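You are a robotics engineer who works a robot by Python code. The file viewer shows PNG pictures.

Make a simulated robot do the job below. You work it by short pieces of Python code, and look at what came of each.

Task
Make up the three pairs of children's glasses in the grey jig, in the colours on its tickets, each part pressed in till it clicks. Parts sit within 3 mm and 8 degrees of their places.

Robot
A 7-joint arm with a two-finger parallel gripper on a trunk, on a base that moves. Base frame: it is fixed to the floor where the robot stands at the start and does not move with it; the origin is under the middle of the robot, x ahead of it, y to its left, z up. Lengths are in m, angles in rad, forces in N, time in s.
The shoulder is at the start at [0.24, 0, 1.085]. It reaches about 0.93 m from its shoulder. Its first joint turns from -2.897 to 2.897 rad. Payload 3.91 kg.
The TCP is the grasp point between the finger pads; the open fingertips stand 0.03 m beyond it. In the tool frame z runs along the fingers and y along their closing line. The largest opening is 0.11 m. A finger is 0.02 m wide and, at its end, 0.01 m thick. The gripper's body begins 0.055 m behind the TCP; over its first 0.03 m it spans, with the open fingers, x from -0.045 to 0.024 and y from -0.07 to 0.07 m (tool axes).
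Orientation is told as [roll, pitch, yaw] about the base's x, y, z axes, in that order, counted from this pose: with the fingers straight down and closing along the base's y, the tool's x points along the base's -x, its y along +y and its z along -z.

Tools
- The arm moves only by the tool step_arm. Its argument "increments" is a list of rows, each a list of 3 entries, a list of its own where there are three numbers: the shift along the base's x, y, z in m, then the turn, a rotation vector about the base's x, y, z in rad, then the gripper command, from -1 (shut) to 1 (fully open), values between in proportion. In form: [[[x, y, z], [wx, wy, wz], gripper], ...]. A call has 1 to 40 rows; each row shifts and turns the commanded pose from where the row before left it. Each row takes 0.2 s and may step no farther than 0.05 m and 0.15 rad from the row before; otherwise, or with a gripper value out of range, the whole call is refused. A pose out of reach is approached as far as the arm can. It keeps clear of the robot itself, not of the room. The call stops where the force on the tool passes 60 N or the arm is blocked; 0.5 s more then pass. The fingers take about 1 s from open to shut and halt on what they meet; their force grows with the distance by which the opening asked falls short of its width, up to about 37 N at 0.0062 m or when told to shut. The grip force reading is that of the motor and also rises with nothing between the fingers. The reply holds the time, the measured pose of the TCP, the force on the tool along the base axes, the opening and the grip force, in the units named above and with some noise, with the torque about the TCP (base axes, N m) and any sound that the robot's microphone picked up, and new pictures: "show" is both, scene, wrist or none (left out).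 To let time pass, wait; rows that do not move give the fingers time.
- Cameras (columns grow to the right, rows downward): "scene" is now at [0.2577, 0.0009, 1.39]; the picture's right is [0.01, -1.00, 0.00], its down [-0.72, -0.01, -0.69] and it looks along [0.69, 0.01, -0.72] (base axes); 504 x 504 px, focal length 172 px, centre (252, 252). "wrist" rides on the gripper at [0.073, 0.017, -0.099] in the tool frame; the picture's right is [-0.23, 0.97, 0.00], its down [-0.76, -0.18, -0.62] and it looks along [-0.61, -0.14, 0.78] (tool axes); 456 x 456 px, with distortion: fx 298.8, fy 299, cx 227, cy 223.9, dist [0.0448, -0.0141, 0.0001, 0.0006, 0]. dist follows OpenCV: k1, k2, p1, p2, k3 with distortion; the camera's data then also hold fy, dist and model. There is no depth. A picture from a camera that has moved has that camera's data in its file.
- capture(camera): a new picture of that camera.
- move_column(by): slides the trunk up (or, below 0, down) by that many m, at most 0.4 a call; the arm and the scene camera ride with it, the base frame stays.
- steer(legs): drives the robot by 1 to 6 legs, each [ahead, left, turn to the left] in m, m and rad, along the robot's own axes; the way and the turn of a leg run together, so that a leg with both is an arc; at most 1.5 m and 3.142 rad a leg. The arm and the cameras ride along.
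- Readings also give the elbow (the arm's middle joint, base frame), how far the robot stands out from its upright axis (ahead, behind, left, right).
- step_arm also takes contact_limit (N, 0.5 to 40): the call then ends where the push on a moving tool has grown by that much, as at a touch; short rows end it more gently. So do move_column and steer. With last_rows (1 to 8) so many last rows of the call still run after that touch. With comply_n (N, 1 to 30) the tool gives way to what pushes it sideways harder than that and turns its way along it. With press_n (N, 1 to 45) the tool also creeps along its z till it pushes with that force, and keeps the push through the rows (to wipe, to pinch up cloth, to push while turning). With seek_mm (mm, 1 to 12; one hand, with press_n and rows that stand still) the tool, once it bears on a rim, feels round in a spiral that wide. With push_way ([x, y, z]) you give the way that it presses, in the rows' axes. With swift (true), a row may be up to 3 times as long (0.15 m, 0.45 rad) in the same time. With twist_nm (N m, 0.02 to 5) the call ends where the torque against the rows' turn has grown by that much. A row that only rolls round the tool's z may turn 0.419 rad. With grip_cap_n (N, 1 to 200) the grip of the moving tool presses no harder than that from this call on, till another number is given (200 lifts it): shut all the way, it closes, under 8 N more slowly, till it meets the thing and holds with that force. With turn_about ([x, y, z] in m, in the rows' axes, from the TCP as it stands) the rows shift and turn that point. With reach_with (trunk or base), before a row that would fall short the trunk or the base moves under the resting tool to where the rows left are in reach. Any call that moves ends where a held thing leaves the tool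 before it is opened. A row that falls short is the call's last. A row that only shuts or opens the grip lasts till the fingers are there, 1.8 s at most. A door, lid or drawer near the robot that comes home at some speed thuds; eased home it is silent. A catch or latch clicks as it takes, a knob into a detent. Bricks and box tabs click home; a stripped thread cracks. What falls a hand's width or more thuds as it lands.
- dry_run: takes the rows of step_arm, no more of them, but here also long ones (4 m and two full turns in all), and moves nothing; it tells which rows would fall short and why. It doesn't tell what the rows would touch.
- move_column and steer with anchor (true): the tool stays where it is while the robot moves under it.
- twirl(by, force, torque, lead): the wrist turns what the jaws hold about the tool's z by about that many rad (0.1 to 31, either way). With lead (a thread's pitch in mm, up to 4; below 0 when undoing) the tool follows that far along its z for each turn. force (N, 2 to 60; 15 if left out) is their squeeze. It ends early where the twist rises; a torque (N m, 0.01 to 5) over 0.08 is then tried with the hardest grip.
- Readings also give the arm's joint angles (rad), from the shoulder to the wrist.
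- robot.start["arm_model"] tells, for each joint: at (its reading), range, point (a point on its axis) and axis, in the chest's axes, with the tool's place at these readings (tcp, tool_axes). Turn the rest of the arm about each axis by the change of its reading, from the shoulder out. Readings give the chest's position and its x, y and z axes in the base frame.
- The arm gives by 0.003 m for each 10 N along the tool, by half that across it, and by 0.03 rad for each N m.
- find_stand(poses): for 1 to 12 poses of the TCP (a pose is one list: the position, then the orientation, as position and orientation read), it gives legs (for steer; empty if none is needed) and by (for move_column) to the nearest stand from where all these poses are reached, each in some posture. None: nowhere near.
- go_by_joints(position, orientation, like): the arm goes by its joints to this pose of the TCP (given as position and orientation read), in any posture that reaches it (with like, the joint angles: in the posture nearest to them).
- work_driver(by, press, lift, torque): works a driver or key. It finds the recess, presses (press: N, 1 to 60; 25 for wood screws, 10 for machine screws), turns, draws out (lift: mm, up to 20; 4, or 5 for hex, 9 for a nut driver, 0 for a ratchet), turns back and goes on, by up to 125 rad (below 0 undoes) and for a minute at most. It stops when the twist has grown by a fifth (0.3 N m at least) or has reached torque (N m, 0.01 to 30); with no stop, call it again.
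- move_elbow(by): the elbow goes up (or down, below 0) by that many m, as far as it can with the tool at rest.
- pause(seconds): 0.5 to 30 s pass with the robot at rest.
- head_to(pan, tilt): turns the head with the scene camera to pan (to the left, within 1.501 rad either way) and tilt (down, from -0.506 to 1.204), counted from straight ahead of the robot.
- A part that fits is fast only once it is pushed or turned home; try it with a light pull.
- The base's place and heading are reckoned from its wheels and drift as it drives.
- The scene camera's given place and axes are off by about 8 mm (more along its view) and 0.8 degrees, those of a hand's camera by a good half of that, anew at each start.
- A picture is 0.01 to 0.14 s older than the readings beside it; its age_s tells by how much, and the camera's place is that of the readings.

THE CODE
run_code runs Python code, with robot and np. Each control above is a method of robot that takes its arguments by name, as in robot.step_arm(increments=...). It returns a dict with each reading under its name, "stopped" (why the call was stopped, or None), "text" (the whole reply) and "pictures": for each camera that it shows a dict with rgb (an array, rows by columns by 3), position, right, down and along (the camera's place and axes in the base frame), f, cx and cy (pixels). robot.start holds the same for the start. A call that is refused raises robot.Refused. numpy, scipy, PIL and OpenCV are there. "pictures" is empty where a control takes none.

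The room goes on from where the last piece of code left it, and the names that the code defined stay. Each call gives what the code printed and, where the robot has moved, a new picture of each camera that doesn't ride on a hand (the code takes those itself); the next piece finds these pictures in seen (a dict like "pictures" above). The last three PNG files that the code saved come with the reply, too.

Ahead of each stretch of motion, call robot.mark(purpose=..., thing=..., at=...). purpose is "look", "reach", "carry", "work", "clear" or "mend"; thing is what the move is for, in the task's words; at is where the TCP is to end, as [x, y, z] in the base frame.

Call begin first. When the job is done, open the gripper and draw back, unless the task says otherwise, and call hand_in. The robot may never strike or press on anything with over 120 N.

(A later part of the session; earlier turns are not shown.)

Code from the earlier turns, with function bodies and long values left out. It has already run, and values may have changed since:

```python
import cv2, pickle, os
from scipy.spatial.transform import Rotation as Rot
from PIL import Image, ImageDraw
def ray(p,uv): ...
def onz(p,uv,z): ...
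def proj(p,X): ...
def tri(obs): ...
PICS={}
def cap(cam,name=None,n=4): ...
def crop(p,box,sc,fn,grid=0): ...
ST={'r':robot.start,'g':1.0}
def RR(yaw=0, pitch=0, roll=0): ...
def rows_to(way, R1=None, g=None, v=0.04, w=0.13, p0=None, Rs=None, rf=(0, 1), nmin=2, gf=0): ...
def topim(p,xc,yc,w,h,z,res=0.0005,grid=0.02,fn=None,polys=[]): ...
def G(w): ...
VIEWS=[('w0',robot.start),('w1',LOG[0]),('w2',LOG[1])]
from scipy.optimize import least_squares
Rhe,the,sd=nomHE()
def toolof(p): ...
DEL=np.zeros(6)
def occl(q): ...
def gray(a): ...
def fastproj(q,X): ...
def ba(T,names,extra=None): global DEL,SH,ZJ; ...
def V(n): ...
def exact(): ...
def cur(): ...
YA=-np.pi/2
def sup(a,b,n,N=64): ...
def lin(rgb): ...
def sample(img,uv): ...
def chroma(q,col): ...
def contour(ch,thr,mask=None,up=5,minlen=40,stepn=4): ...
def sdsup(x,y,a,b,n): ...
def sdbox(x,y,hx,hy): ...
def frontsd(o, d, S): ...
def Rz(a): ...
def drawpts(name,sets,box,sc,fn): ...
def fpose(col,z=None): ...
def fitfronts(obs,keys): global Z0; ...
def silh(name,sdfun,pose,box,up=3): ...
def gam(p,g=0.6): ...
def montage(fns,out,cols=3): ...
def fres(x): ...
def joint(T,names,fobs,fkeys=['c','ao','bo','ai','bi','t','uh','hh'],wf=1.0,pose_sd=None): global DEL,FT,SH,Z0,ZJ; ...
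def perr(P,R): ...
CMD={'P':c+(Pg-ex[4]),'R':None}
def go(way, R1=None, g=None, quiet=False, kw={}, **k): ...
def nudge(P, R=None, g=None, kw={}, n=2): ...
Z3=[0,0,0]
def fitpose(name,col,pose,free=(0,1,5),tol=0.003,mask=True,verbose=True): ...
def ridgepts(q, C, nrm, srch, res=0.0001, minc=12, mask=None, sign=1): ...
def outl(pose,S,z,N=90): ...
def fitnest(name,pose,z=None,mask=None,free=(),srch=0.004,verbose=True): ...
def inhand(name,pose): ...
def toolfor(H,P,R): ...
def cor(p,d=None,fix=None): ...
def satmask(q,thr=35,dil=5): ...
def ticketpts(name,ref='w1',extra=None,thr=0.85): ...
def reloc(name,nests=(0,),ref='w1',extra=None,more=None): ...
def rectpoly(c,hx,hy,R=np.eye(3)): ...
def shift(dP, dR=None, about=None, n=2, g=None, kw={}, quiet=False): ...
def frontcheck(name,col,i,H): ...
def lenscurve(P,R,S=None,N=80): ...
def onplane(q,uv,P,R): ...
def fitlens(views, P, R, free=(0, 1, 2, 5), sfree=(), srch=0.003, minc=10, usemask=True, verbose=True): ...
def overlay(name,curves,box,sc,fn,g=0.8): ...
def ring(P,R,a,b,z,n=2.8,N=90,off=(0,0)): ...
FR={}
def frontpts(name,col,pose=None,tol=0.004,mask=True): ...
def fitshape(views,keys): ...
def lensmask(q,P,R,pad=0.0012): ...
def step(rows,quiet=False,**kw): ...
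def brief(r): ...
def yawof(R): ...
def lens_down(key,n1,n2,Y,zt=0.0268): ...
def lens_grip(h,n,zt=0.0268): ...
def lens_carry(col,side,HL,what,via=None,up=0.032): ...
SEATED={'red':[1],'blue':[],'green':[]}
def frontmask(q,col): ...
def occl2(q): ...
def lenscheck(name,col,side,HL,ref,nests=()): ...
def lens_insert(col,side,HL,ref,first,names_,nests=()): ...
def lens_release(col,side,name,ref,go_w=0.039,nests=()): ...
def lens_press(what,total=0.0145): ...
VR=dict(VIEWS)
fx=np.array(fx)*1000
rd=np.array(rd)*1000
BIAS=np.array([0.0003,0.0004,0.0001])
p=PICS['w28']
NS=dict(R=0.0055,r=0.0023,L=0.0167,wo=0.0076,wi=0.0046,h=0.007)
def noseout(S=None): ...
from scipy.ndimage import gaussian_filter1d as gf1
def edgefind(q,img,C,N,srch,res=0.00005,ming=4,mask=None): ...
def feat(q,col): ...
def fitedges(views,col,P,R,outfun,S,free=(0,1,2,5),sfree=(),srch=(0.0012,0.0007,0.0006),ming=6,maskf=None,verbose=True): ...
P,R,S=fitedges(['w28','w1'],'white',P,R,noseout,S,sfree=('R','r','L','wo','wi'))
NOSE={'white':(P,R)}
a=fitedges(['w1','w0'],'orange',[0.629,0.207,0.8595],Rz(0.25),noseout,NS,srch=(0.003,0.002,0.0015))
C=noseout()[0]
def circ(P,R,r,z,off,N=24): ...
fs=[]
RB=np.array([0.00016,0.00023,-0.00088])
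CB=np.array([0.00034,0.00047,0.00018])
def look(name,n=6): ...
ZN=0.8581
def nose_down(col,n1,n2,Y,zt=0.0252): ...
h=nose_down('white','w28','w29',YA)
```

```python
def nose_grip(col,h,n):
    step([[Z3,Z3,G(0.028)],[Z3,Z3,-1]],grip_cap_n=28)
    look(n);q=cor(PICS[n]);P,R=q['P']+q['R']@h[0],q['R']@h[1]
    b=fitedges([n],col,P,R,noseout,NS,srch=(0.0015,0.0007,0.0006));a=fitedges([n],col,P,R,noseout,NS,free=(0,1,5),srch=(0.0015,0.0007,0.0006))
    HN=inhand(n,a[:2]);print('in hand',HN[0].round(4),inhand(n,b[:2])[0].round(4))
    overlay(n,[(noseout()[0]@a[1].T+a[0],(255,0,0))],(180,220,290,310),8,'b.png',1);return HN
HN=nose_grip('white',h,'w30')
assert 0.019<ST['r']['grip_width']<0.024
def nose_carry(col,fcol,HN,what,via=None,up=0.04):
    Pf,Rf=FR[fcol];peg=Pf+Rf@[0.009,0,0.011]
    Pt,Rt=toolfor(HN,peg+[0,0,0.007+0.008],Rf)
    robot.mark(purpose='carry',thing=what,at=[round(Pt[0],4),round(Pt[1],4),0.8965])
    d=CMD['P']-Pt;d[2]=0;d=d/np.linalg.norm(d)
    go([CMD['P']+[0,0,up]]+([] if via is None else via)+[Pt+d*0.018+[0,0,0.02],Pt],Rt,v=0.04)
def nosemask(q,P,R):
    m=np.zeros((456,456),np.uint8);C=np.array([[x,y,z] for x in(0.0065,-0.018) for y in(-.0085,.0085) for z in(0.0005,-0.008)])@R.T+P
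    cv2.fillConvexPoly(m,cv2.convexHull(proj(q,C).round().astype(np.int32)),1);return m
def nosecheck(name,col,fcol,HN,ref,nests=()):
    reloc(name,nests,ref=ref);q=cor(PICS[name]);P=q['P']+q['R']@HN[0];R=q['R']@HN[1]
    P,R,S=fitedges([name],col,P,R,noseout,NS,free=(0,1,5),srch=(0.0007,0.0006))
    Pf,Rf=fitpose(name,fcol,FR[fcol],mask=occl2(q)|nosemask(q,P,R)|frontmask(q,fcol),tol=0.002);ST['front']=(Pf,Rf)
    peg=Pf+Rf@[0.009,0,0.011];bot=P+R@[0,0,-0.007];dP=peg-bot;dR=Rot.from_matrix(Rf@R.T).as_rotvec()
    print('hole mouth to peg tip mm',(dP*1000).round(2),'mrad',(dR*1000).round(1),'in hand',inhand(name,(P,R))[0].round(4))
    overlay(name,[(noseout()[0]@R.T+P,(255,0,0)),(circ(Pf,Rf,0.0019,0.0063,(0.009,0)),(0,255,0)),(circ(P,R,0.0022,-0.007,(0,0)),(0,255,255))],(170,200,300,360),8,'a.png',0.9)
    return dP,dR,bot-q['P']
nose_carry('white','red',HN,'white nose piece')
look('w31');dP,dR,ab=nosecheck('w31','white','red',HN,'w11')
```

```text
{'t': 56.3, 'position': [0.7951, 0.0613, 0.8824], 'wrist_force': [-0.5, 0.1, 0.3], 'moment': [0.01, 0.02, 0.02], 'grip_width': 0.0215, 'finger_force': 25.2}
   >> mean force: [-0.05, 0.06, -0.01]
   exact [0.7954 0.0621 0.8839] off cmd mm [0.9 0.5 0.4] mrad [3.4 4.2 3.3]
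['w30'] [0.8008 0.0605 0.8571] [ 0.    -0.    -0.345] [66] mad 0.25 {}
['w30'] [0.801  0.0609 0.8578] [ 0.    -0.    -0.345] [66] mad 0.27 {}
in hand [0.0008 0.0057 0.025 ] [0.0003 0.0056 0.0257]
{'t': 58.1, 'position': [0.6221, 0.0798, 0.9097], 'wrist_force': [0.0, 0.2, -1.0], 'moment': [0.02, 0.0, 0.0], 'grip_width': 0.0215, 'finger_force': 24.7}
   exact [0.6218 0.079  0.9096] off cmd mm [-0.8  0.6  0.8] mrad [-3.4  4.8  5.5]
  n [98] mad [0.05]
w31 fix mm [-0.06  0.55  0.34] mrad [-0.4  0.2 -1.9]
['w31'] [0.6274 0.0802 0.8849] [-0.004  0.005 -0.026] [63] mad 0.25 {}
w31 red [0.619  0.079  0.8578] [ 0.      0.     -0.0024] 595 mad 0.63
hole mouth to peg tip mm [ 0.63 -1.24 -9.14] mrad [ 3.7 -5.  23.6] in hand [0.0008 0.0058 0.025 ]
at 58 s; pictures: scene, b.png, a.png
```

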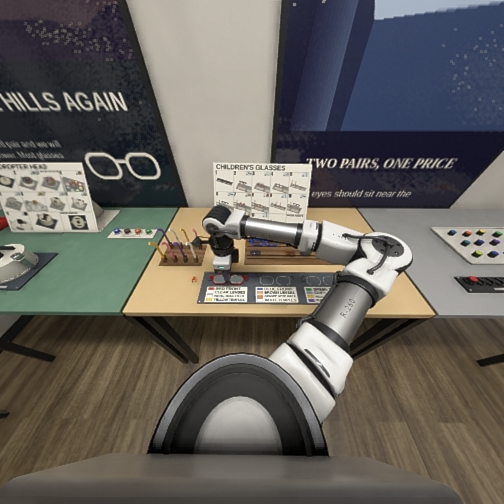

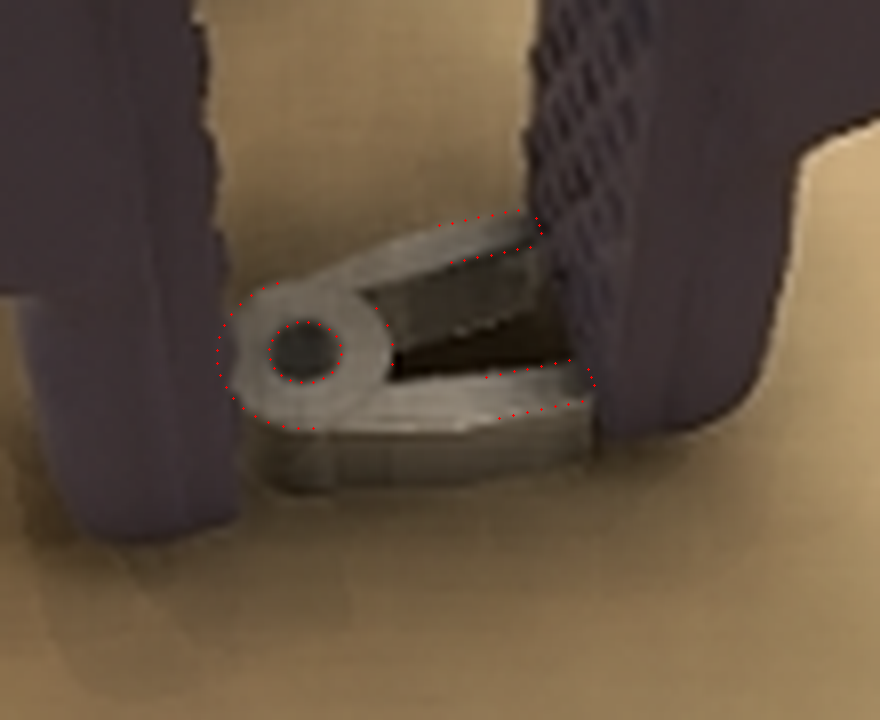

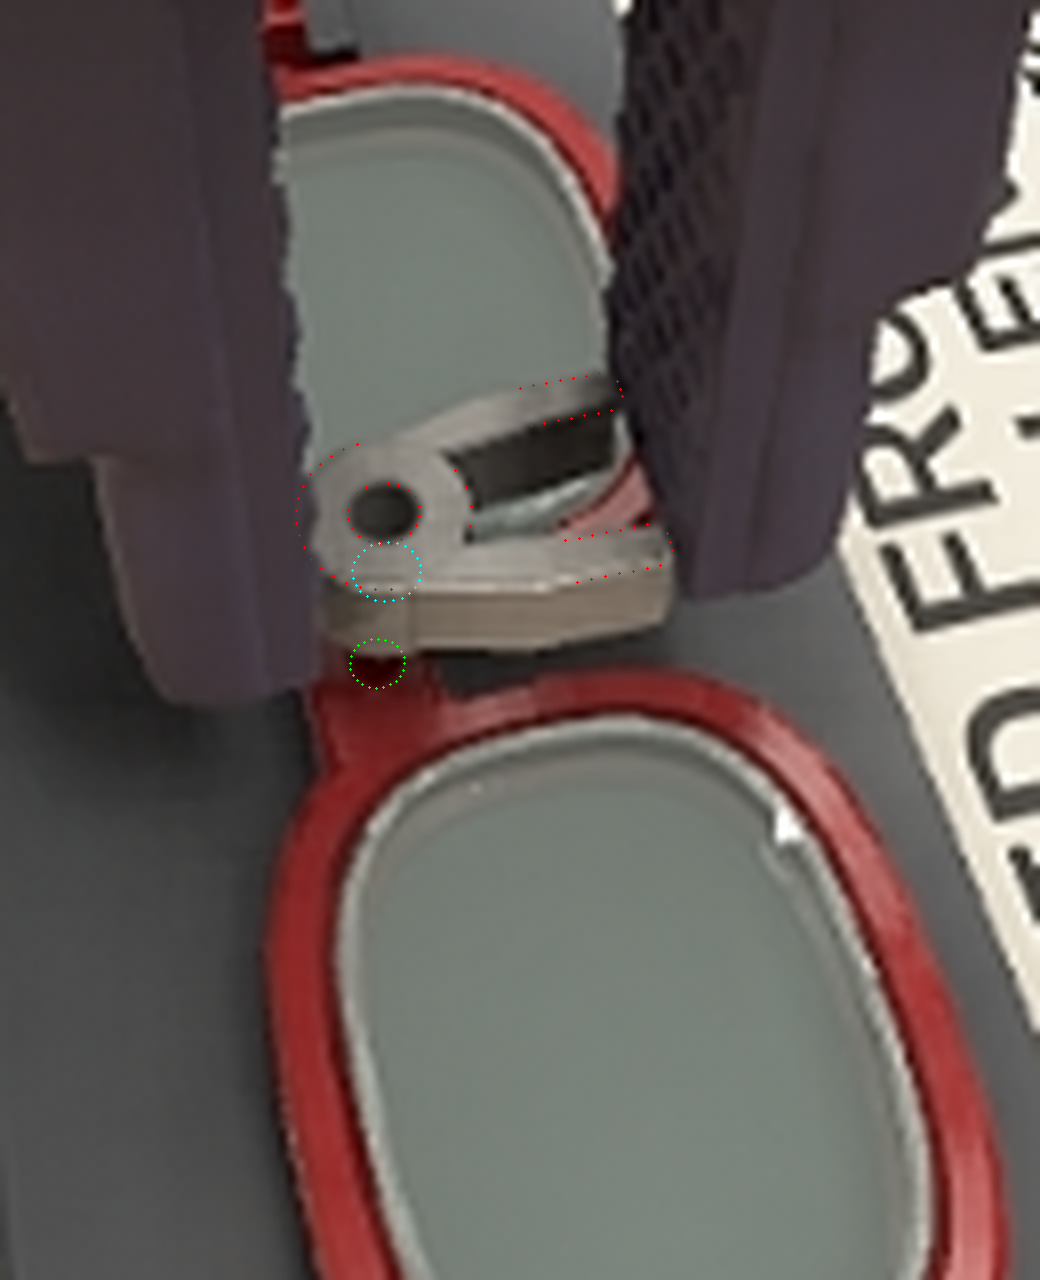

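```python
FR['red']=ST['front']
def along_ray(H,z):  # slide an in-hand pose along the camera's ray to the tool height z
    c=the+DEL[:3];return (c+(H[0]-c)*(z-c[2])/(H[0][2]-c[2]),H[1])
HN=along_ray(HN,0.0254)
def nose_insert(col,fcol,HN,ref,n0,ns,nests=()):
    dP,dR,ab=nosecheck(n0,col,fcol,HN,ref,nests)
    shift([dP[0],dP[1],dP[2]+0.0022],[dR[0]*.5,dR[1]*.5,dR[2]],ab,quiet=True)
    look(ns[0]);dP,dR,ab=nosecheck(ns[0],col,fcol,HN,ref,nests)
    if np.hypot(*dP[:2])>0.0012 or abs(dR[2])>0.04: print('NOT ALIGNED');return False
    robot.mark(purpose='work',thing=col+' nose piece',at=[round(CMD['P'][0],4),round(CMD['P'][1],4),0.8965])
    rows=[[[dP[0]*.8,dP[1]*.8,-0.001],Z3,-1]]+[[[0,0,-0.0015],Z3,-1]]*6
    step(rows,contact_limit=4)
    look(ns[1]);dP,dR,ab=nosecheck(ns[1],col,fcol,HN,ref,nests);FR[fcol]=ST['front'];return dP
nose_insert('white','red',HN,'w11','w31',['w32','w33'])
```

```text
n [98] mad [0.05]
w31 fix mm [-0.06  0.55  0.34] mrad [-0.4  0.2 -1.9]
['w31'] [0.6273 0.08   0.8845] [-0.004  0.005 -0.026] [63] mad 0.26 {}
w31 red [0.619  0.079  0.8578] [ 0.      0.     -0.0021] 584 mad 0.62
hole mouth to peg tip mm [ 0.71 -0.98 -8.73] mrad [ 3.7 -5.  23.8] in hand [0.0006 0.0057 0.0254]
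  n [96] mad [0.05]
w32 fix mm [-0.24 -0.02  0.97] mrad [-0.4  0.7 -0.8]
['w32'] [0.6284 0.0791 0.8768] [ 0.005 -0.004  0.014] [65] mad 0.29 {}
w32 red [0.6195 0.0792 0.8578] [ 0.     0.    -0.001] 579 mad 0.64
hole mouth to peg tip mm [ 0.05  0.12 -1.  ] mrad [ -5.1   3.6 -15.5] in hand [0.0006 0.0057 0.0254]
{'t': 60.5, 'position': [0.624, 0.0784, 0.8997], 'wrist_force': [-0.4, -0.3, 0.3], 'moment': [-0.01, 0.03, -0.02], 'grip_width': 0.0215, 'finger_force': 25.1}
   >> heard: snap
   >> stopped in row 5: the force on the tool changed by as much as was asked; the commanded pose now lies on the row's line, as far along as the tool got
   exact [0.623  0.0771 0.8994] off cmd mm [-0.4 -0.2  0. ] mrad [2.2 0.1 5.6]
  n [88] mad [0.03]
w33 fix mm [ 0.47  1.09 -0.57] mrad [-0.  -0.4 -0.8]
['w33'] [0.6292 0.079  0.8734] [ 0.004 -0.003  0.008] [64] mad 0.27 {}
w33 red [0.6201 0.079  0.8578] [ 0.      0.     -0.0033] 547 mad 0.64
hole mouth to peg tip mm [-0.08  0.01  2.41] mrad [ -4.1   2.8 -11.5] in hand [0.0006 0.0057 0.0254]
at 60 s; pictures: scene, a.png
```

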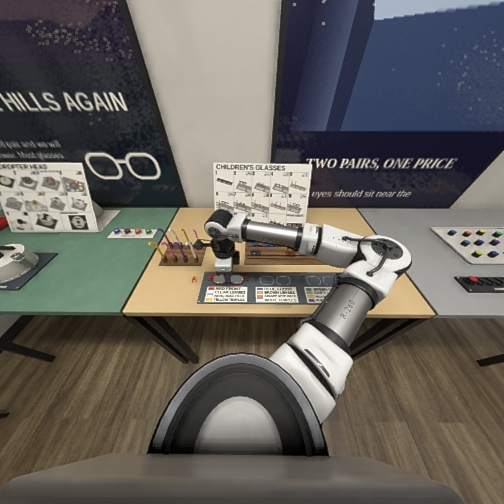

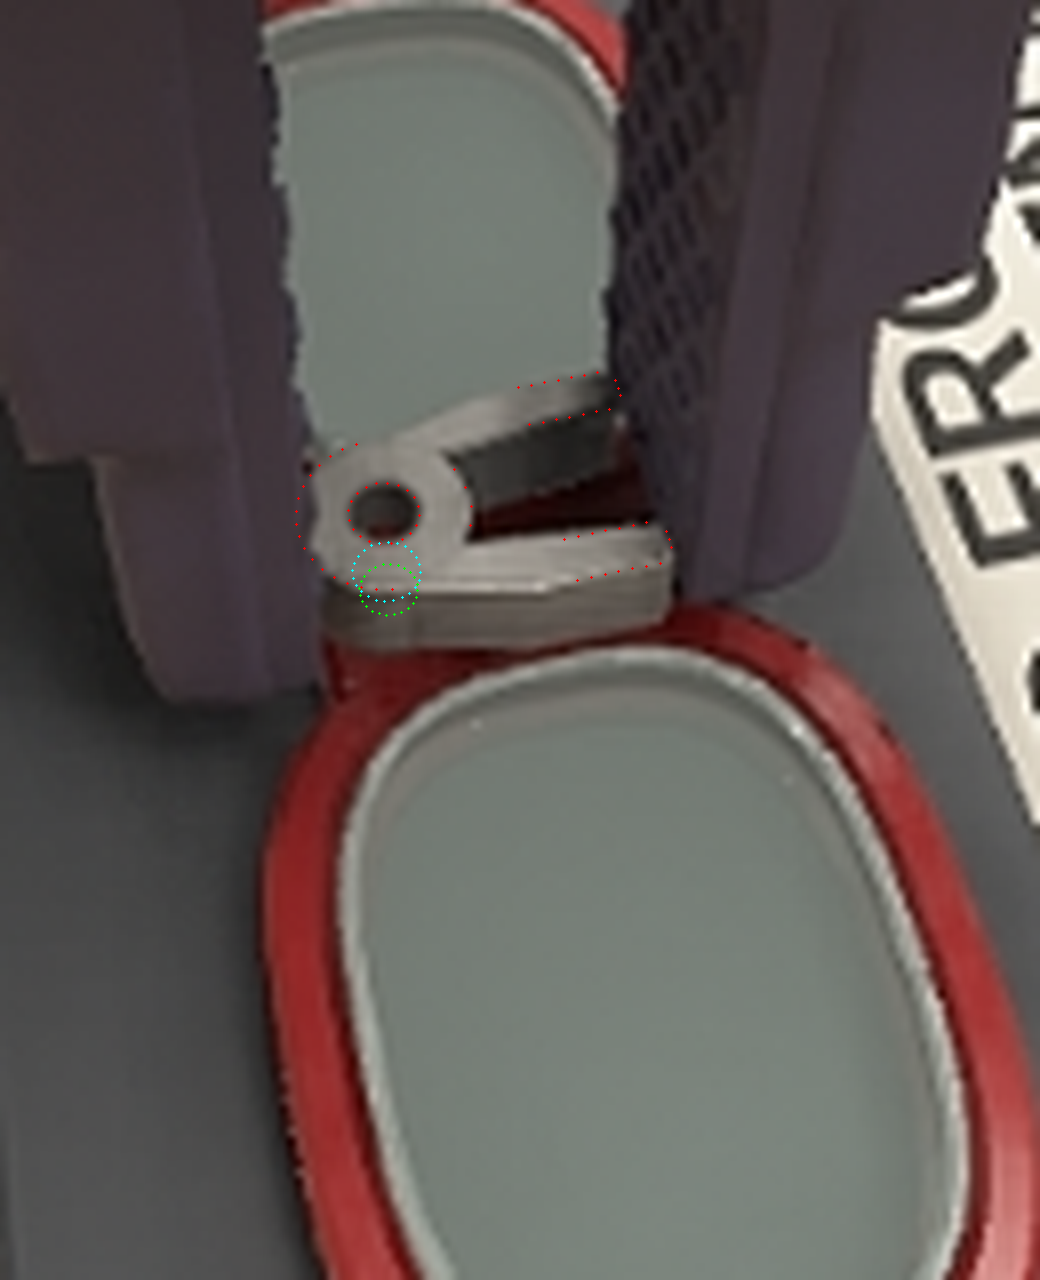

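```python
r=step([[[0,0,-0.0023],Z3,-1]]*3)
look('w34');dP,dR,ab=nosecheck('w34','white','red',HN,'w11')
def relfront(name,fcol,mask):
    q=cor(PICS[name]);ps=fitpose(name,fcol,FR[fcol],(0,1,2,5),mask=mask(q),tol=0.002,verbose=False);print(name,'front in hand',inhand(name,ps)[0].round(4),'world',ps[0].round(4))
mk=lambda q: occl2(q)|nosemask(q,q['P']+q['R']@HN[0],q['R']@HN[1])|frontmask(q,'red')
for n in('w32','w33','w34'): relfront(n,'red',mk)
a=PICS['w33']['rgb'][::-1,::-1][200:400,170:310];b=PICS['w34']['rgb'][::-1,::-1][200:400,170:310]
Image.fromarray(np.hstack([a,b])).resize((1680,1200),Image.LANCZOS).save('a.png')
```

```text
{'t': 61.2, 'position': [0.6239, 0.0784, 0.8995], 'wrist_force': [-0.4, -0.4, 17.3], 'moment': [-0.04, 0.02, 0.04], 'grip_width': 0.0215, 'finger_force': 24.9}
   exact [0.6228 0.0772 0.8989] off cmd mm [-0.6 -0.1  6.4] mrad [ 3.3 -5.6  5.5]
  n [88] mad [0.05]
w34 fix mm [ 0.55  0.96 -0.24] mrad [-0.1 -0.1 -1. ]
['w34'] [0.6292 0.079  0.8733] [ 0.005 -0.008  0.012] [67] mad 0.27 {}
w34 red [0.6201 0.079  0.8578] [ 0.      0.     -0.0048] 589 mad 0.65
hole mouth to peg tip mm [-0.14 -0.05  2.51] mrad [ -5.    8.2 -17.1] in hand [0.0006 0.0057 0.0254]
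w32 front in hand [ 0.0009 -0.0031  0.0436] world [0.6197 0.0794 0.8586]
w33 front in hand [ 0.0007 -0.0031  0.0402] world [0.6203 0.0791 0.8586]
w34 front in hand [ 0.0007 -0.0032  0.0401] world [0.6203 0.0791 0.8586]
at 61 s; pictures: scene, a.png
```

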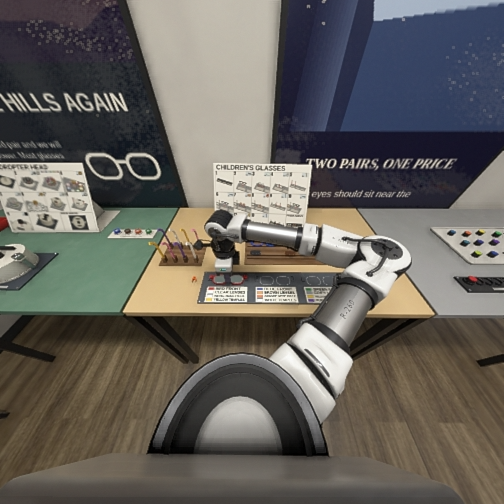

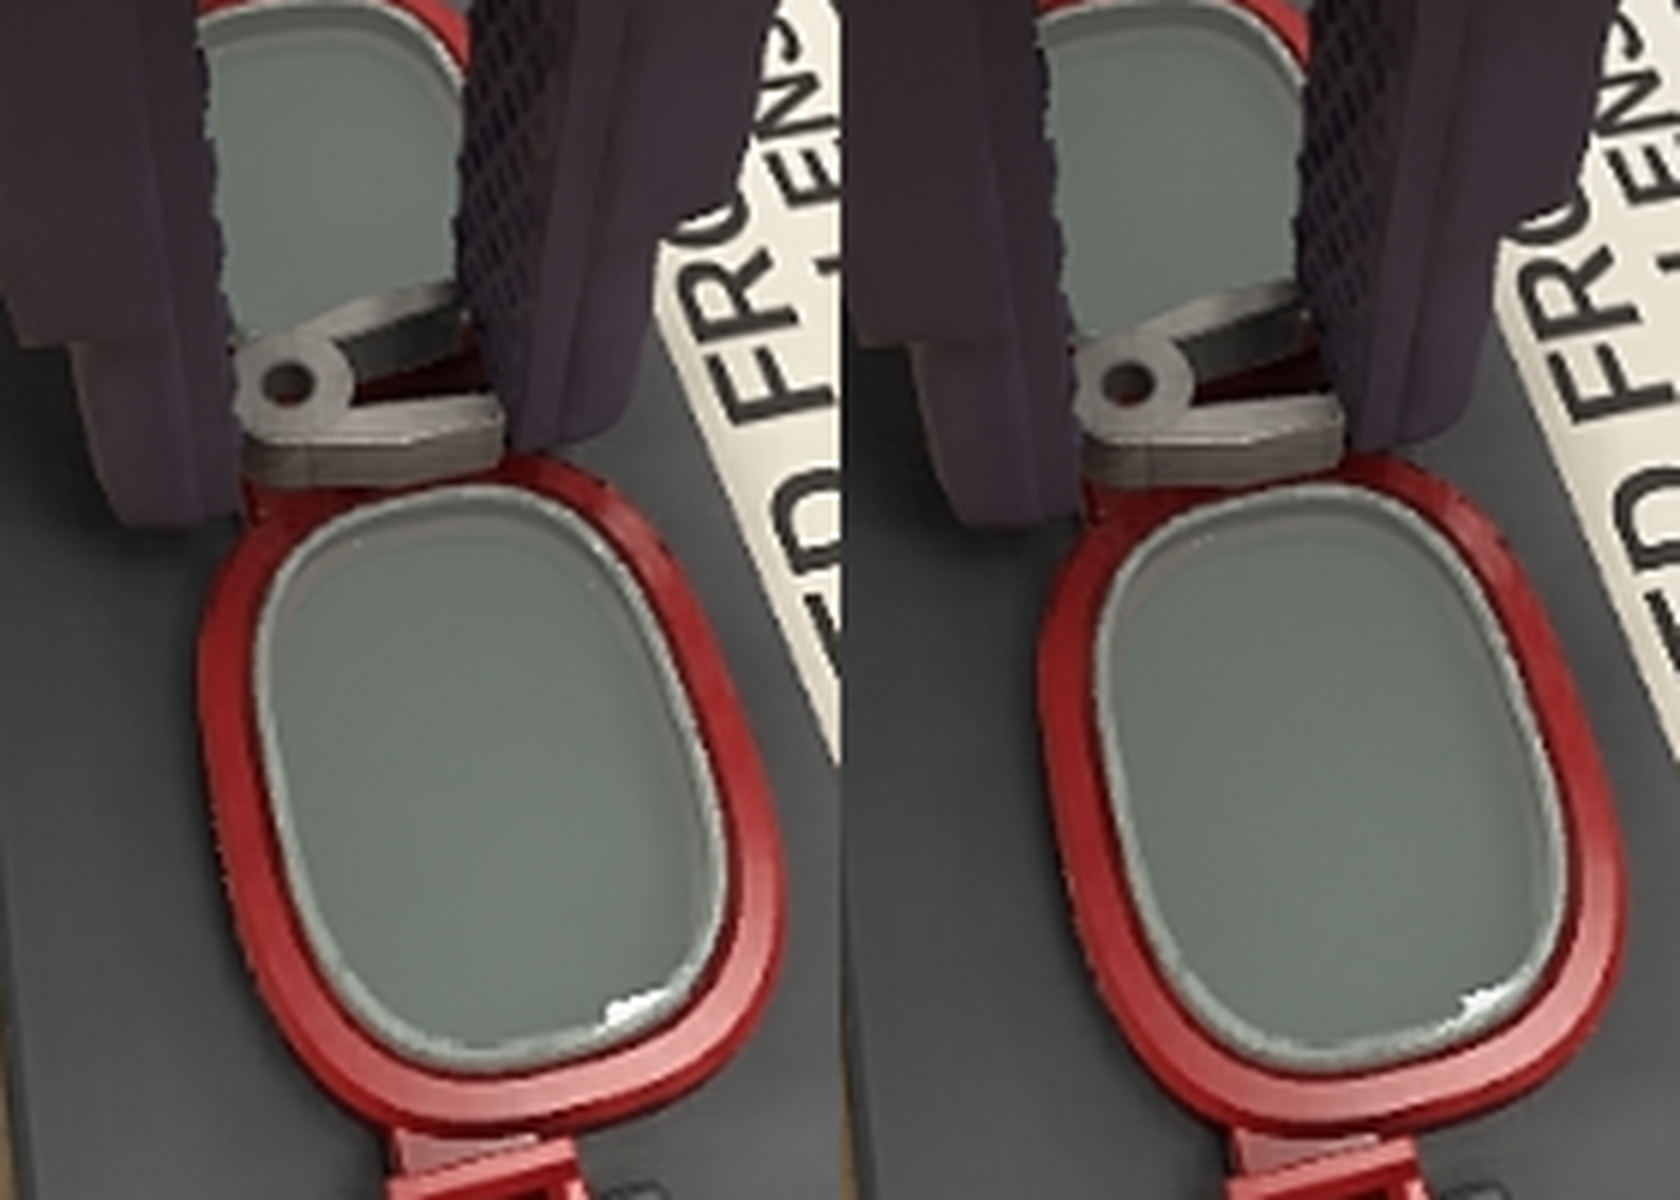

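```python
r=step([[[0,0,0.0043],Z3,-1]]*2)
look('w35');reloc('w35',(),ref='w11');relfront('w35','red',mk)
a=PICS['w34']['rgb'][::-1,::-1][200:420,170:310];b=PICS['w35']['rgb'][::-1,::-1][200:420,170:310]
Image.fromarray(np.hstack([a,b])).resize((1400,1100),Image.LANCZOS).save('a.png')
# temples: first estimate from the earlier pictures
topim(V('w0'),0.735,0.275,0.2,0.16,0.876,res=0.0002,grid=0.01,fn='b.png')
topim(V('w1'),0.735,0.275,0.2,0.16,0.876,res=0.0002,grid=0.01,fn='c.png')
```

```text
{'t': 62.1, 'position': [0.6232, 0.0793, 0.8996], 'wrist_force': [-1.8, 0.8, -1.9], 'moment': [0.0, 0.11, -0.01], 'grip_width': 0.0215, 'finger_force': 25.1}
   exact [0.6241 0.0789 0.8995] off cmd mm [ 0.8  1.6 -1.6] mrad [2.6 4.4 8. ]
  n [90] mad [0.07]
w35 fix mm [-0.31  0.42 -0.17] mrad [-0.4 -0.1 -1.9]
w35 front in hand [ 0.0008 -0.0032  0.04  ] world [0.6205 0.0803 0.8594]
at 62 s; pictures: scene, a.png, b.png, c.png
```

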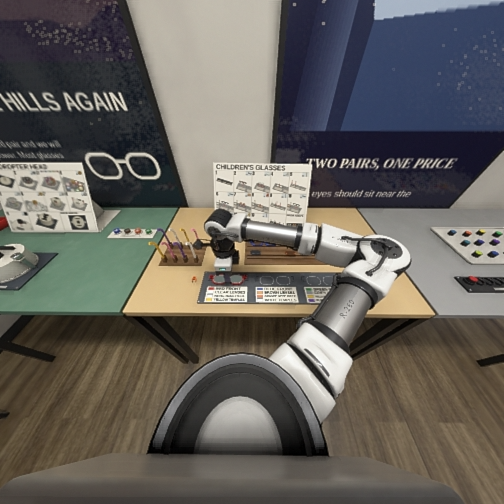

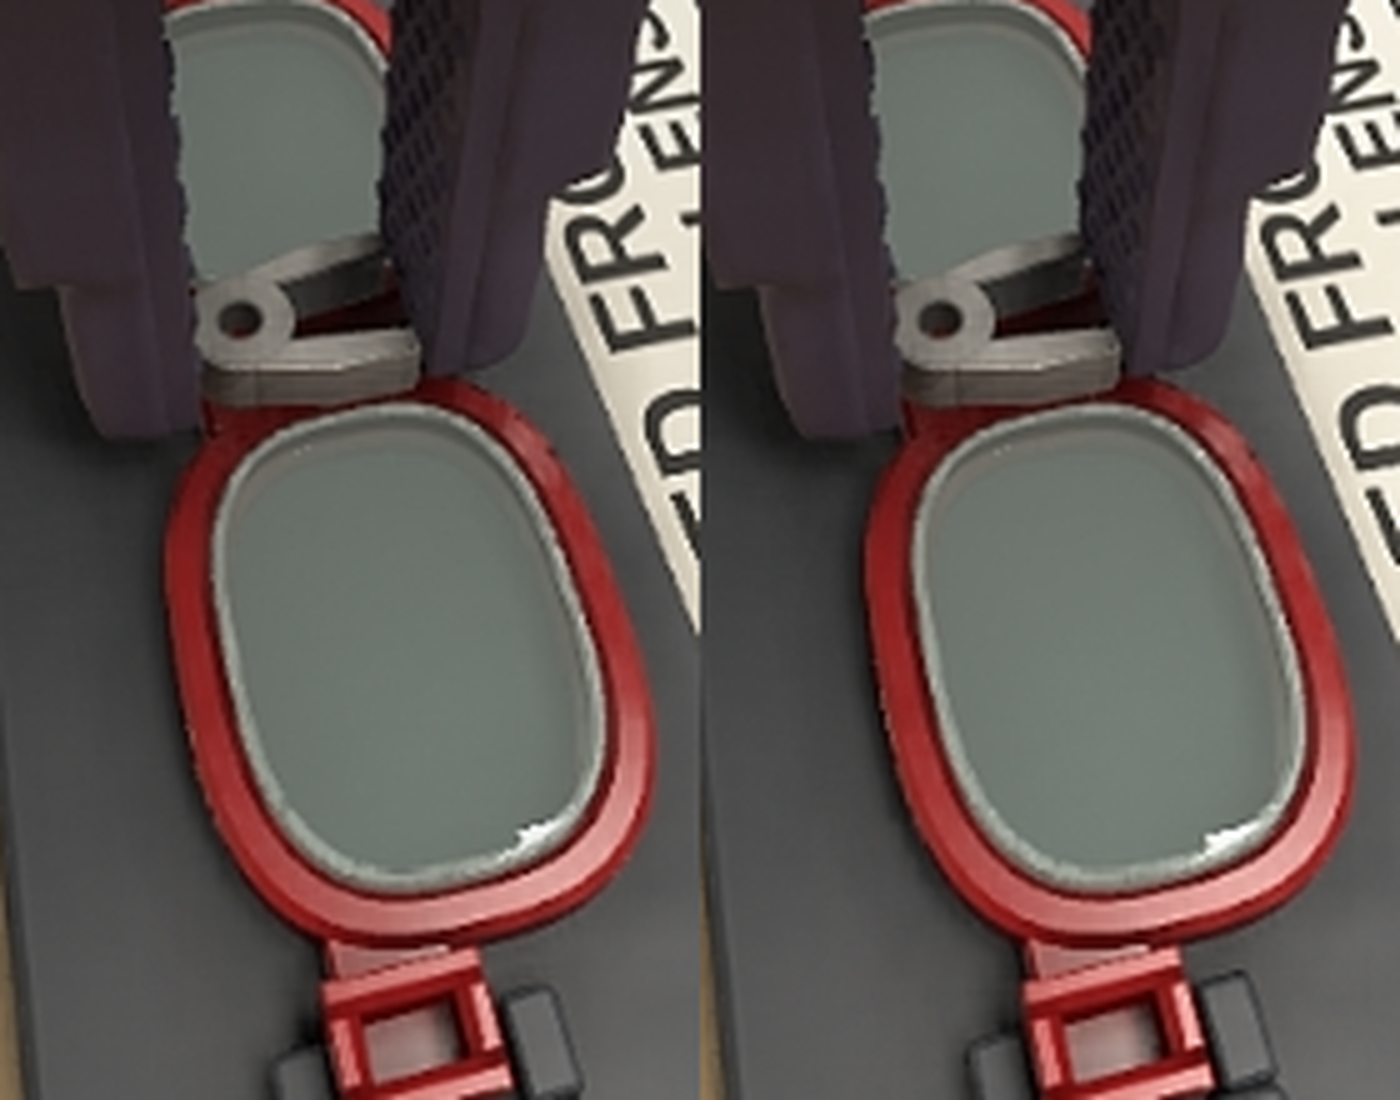

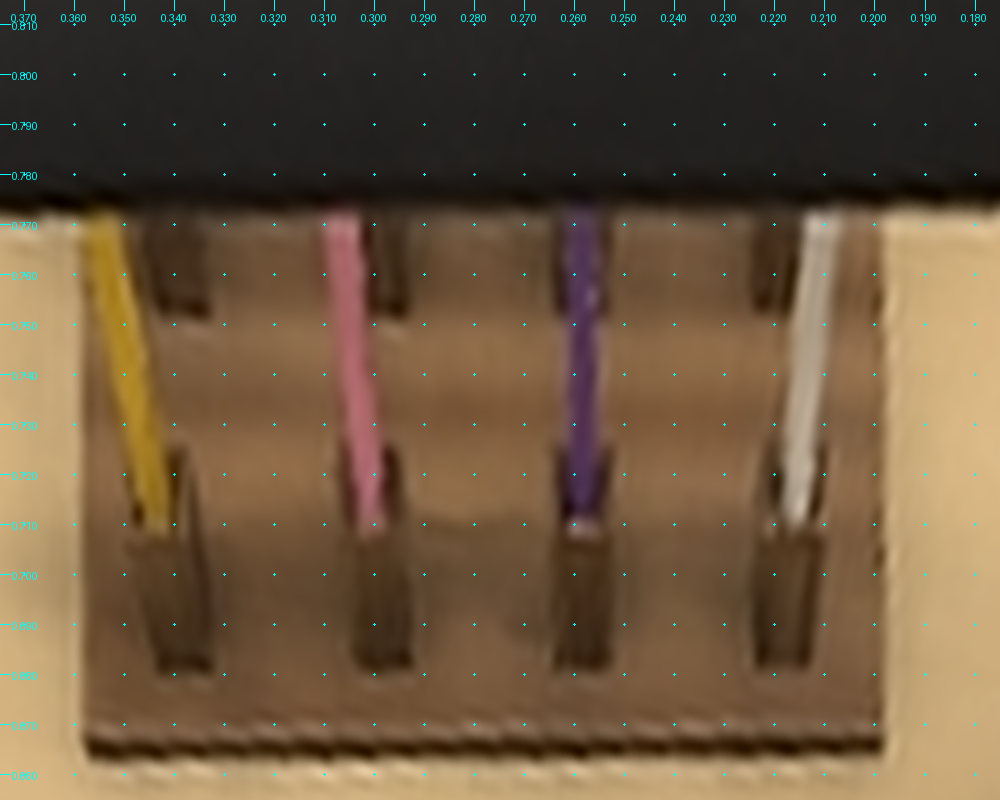

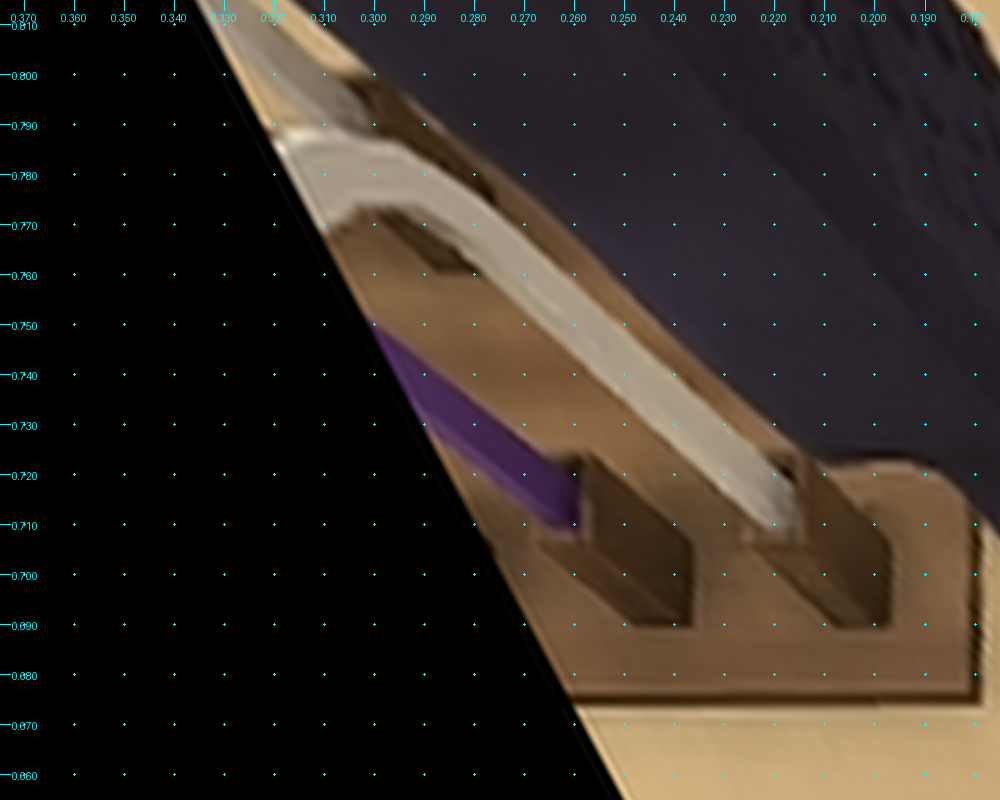

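```python
robot.mark(purpose='clear',thing='white nose piece',at=[0.63,0.09,0.95])
step([[[-0.0003,-0.0006,-0.002],Z3,-1],[Z3,Z3,G(0.030)]],quiet=True)
robot.mark(purpose='reach',thing='yellow temple',at=[0.709,0.338,0.93])
YB=-np.pi
rows=rows_to([CMD['P']+[0,0,0.05],[0.64,0.15,1.02],[0.674,0.262,1.025]],RR(YB),G(0.02),p0=CMD['P'],Rs=CMD['R'],rf=(0.12,1),gf=0.2)
print(len(rows),robot.dry_run(increments=rows)['text'],np.sum([r[1] for r in rows],0))
step(rows);look('w36');print(ST['r']['joint angles'])
crop(gam(V('w36'),.9),(0,130,456,456),3.5,'a.png',20)
```

```text
15 every row is in reach [-0.00323498  0.00240314 -1.57430894]
{'t': 66.5, 'position': [0.6743, 0.2614, 1.0262], 'wrist_force': [0.1, -0.3, 1.0], 'moment': [0.01, -0.01, 0.0], 'grip_width': 0.0197, 'finger_force': 0.0}
   exact [0.6745 0.2615 1.0243] off cmd mm [ 0.5 -0.5 -0.7] mrad [-1.4  4.4  4.3]
[0.349, 1.932, -1.508, 1.696, -1.203, 1.588, 1.353]
at 66 s; pictures: scene, a.png
```

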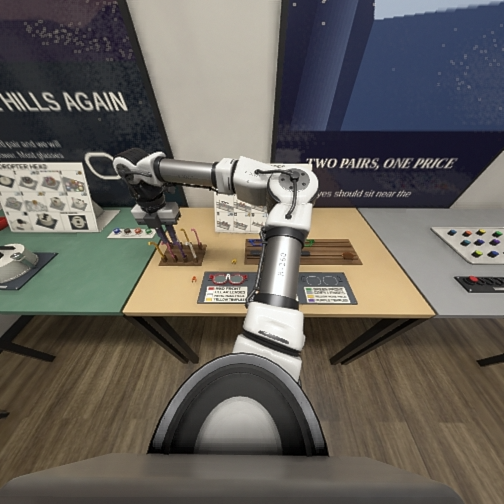

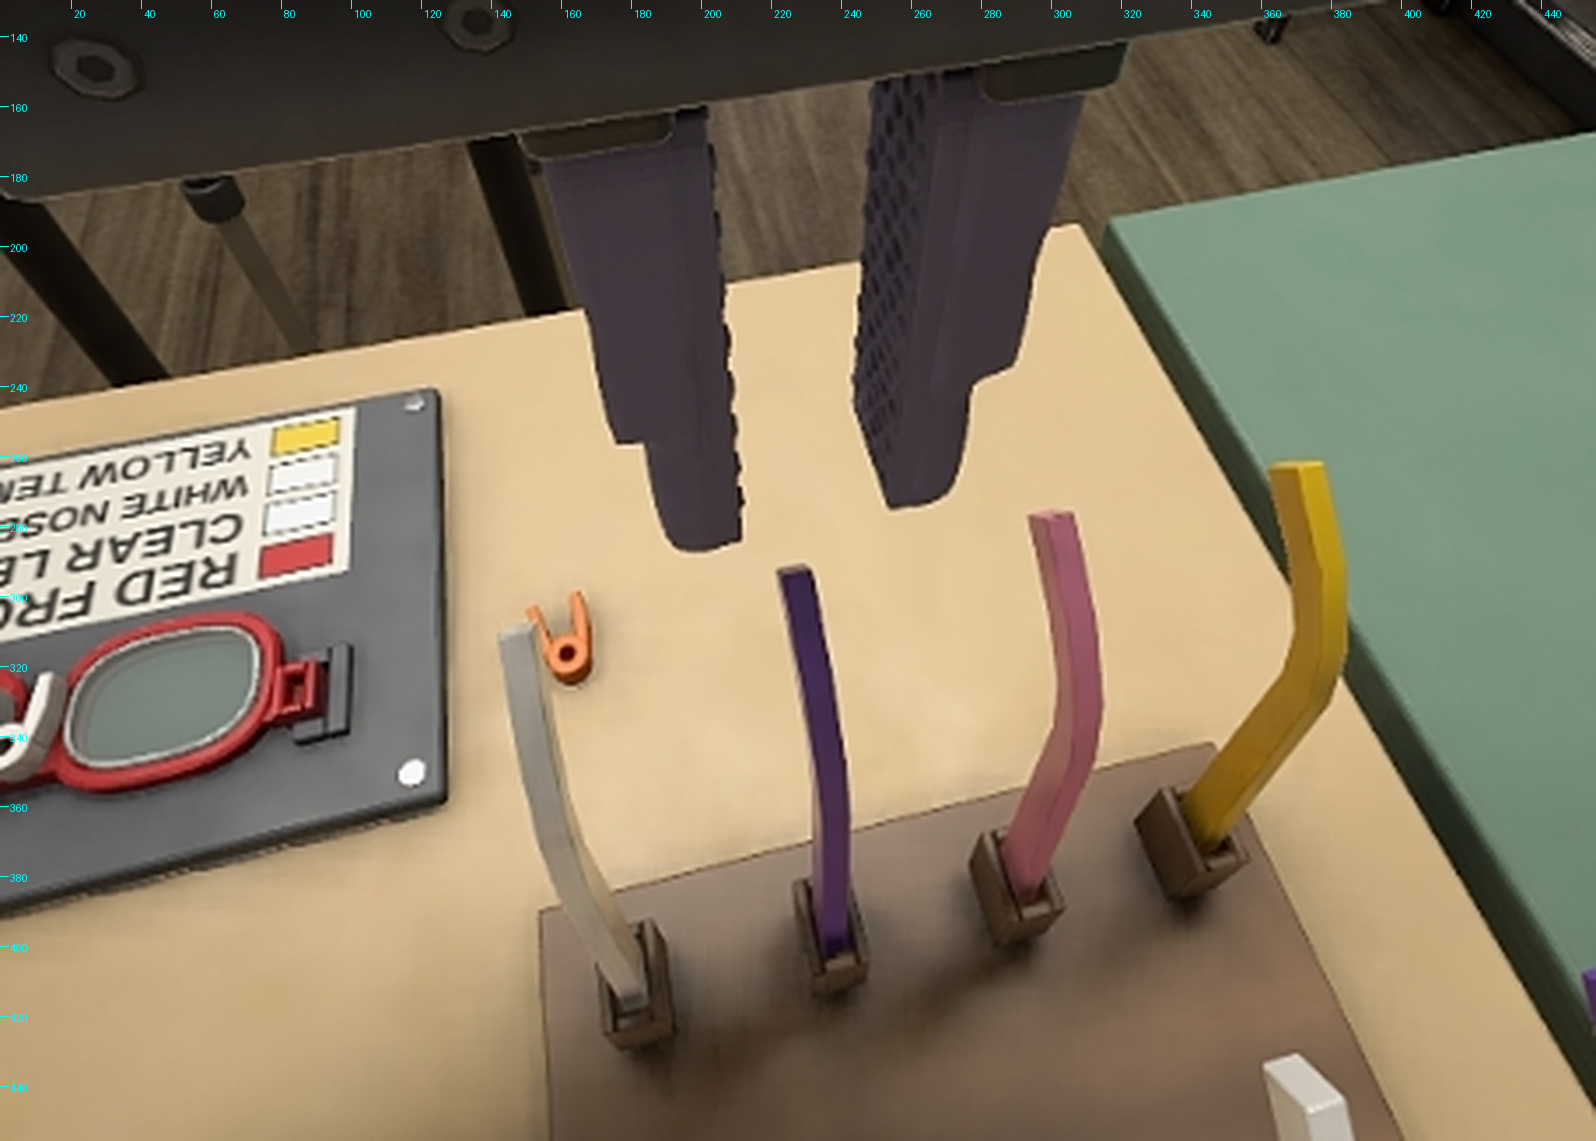

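```python
reloc('w36',(),ref='w11')
def ony(q,uv,y):
    d=ray(q,uv);o=q['position'];return o+d*((y-o[1])/d[:,1])[:,None]
v=V('w36');v1=V('w1')
print(tri([(v,(186.5,392.5)),(v1,(39,289))]));print(tri([(v,(176,423.5)),(v1,(53.5,278.5))]))
print(onz(v,[(345,364),(294,378),(237,395),(181,410)],0.881).round(4))
print(ony(v,[(377,262),(369,262),(377,294),(376,312),(373,328),(345,369),(339,358),(363,263),(369,297),(366,320)],0.3355).round(4))
crop(gam(v,.8),(270,250,400,405),8,'a.png',10)
```

```text
n [] mad []
w36 fix mm [0. 0. 0.] mrad [0. 0. 0.]
(array([0.70340753, 0.2230589 , 0.88106657]), [array([-0.6,  1. ]), array([-0.6,  0.3])])
(array([0.72078905, 0.2126846 , 0.87979704]), [array([-1.6,  2.5]), array([-1.3,  0.7])])
[[0.7108 0.3446 0.881 ]
 [0.7115 0.303  0.881 ]
 [0.7128 0.2589 0.881 ]
 [0.7128 0.2184 0.881 ]]
[[0.6902 0.3355 0.9957]
 [0.6864 0.3355 0.99  ]
 [0.7008 0.3355 0.9809]
 [0.7066 0.3355 0.9713]
 [0.7112 0.3355 0.9603]
 [0.7171 0.3355 0.8991]
 [0.7091 0.3355 0.8973]
 [0.6837 0.3355 0.9848]
 [0.6984 0.3355 0.9728]
 [0.7055 0.3355 0.9578]]
at 66 s; pictures: a.png
```

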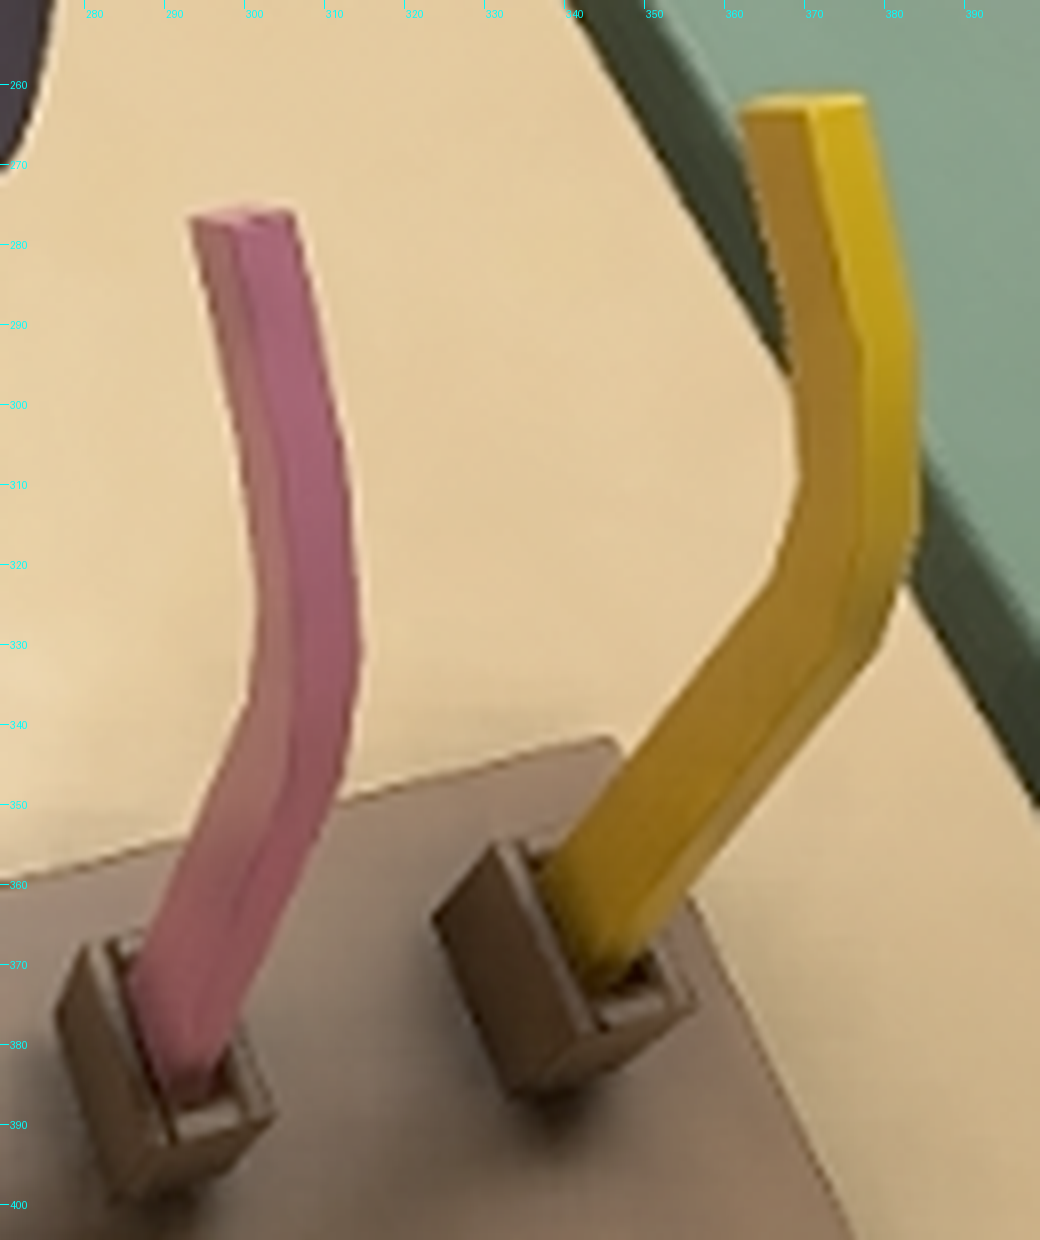

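```python
PICS['w36']['fix']=PICS['w36']['fix0'].copy()
r=go([[0.69,0.30,1.04],[0.708,0.343,1.03]],v=0.03);look('w37')
crop(gam(V('w37'),.9),(0,130,456,456),3.5,'a.png',20)
```

```text
{'t': 68.0, 'position': [0.7071, 0.3436, 1.0294], 'wrist_force': [-0.3, -0.1, -0.5], 'moment': [-0.01, -0.03, -0.01], 'grip_width': 0.0197, 'finger_force': 0.1}
   exact [0.7067 0.3435 1.0288] off cmd mm [-1.3  0.5 -1.2] mrad [-3.8  4.7  8.5]
at 68 s; pictures: scene, a.png
```

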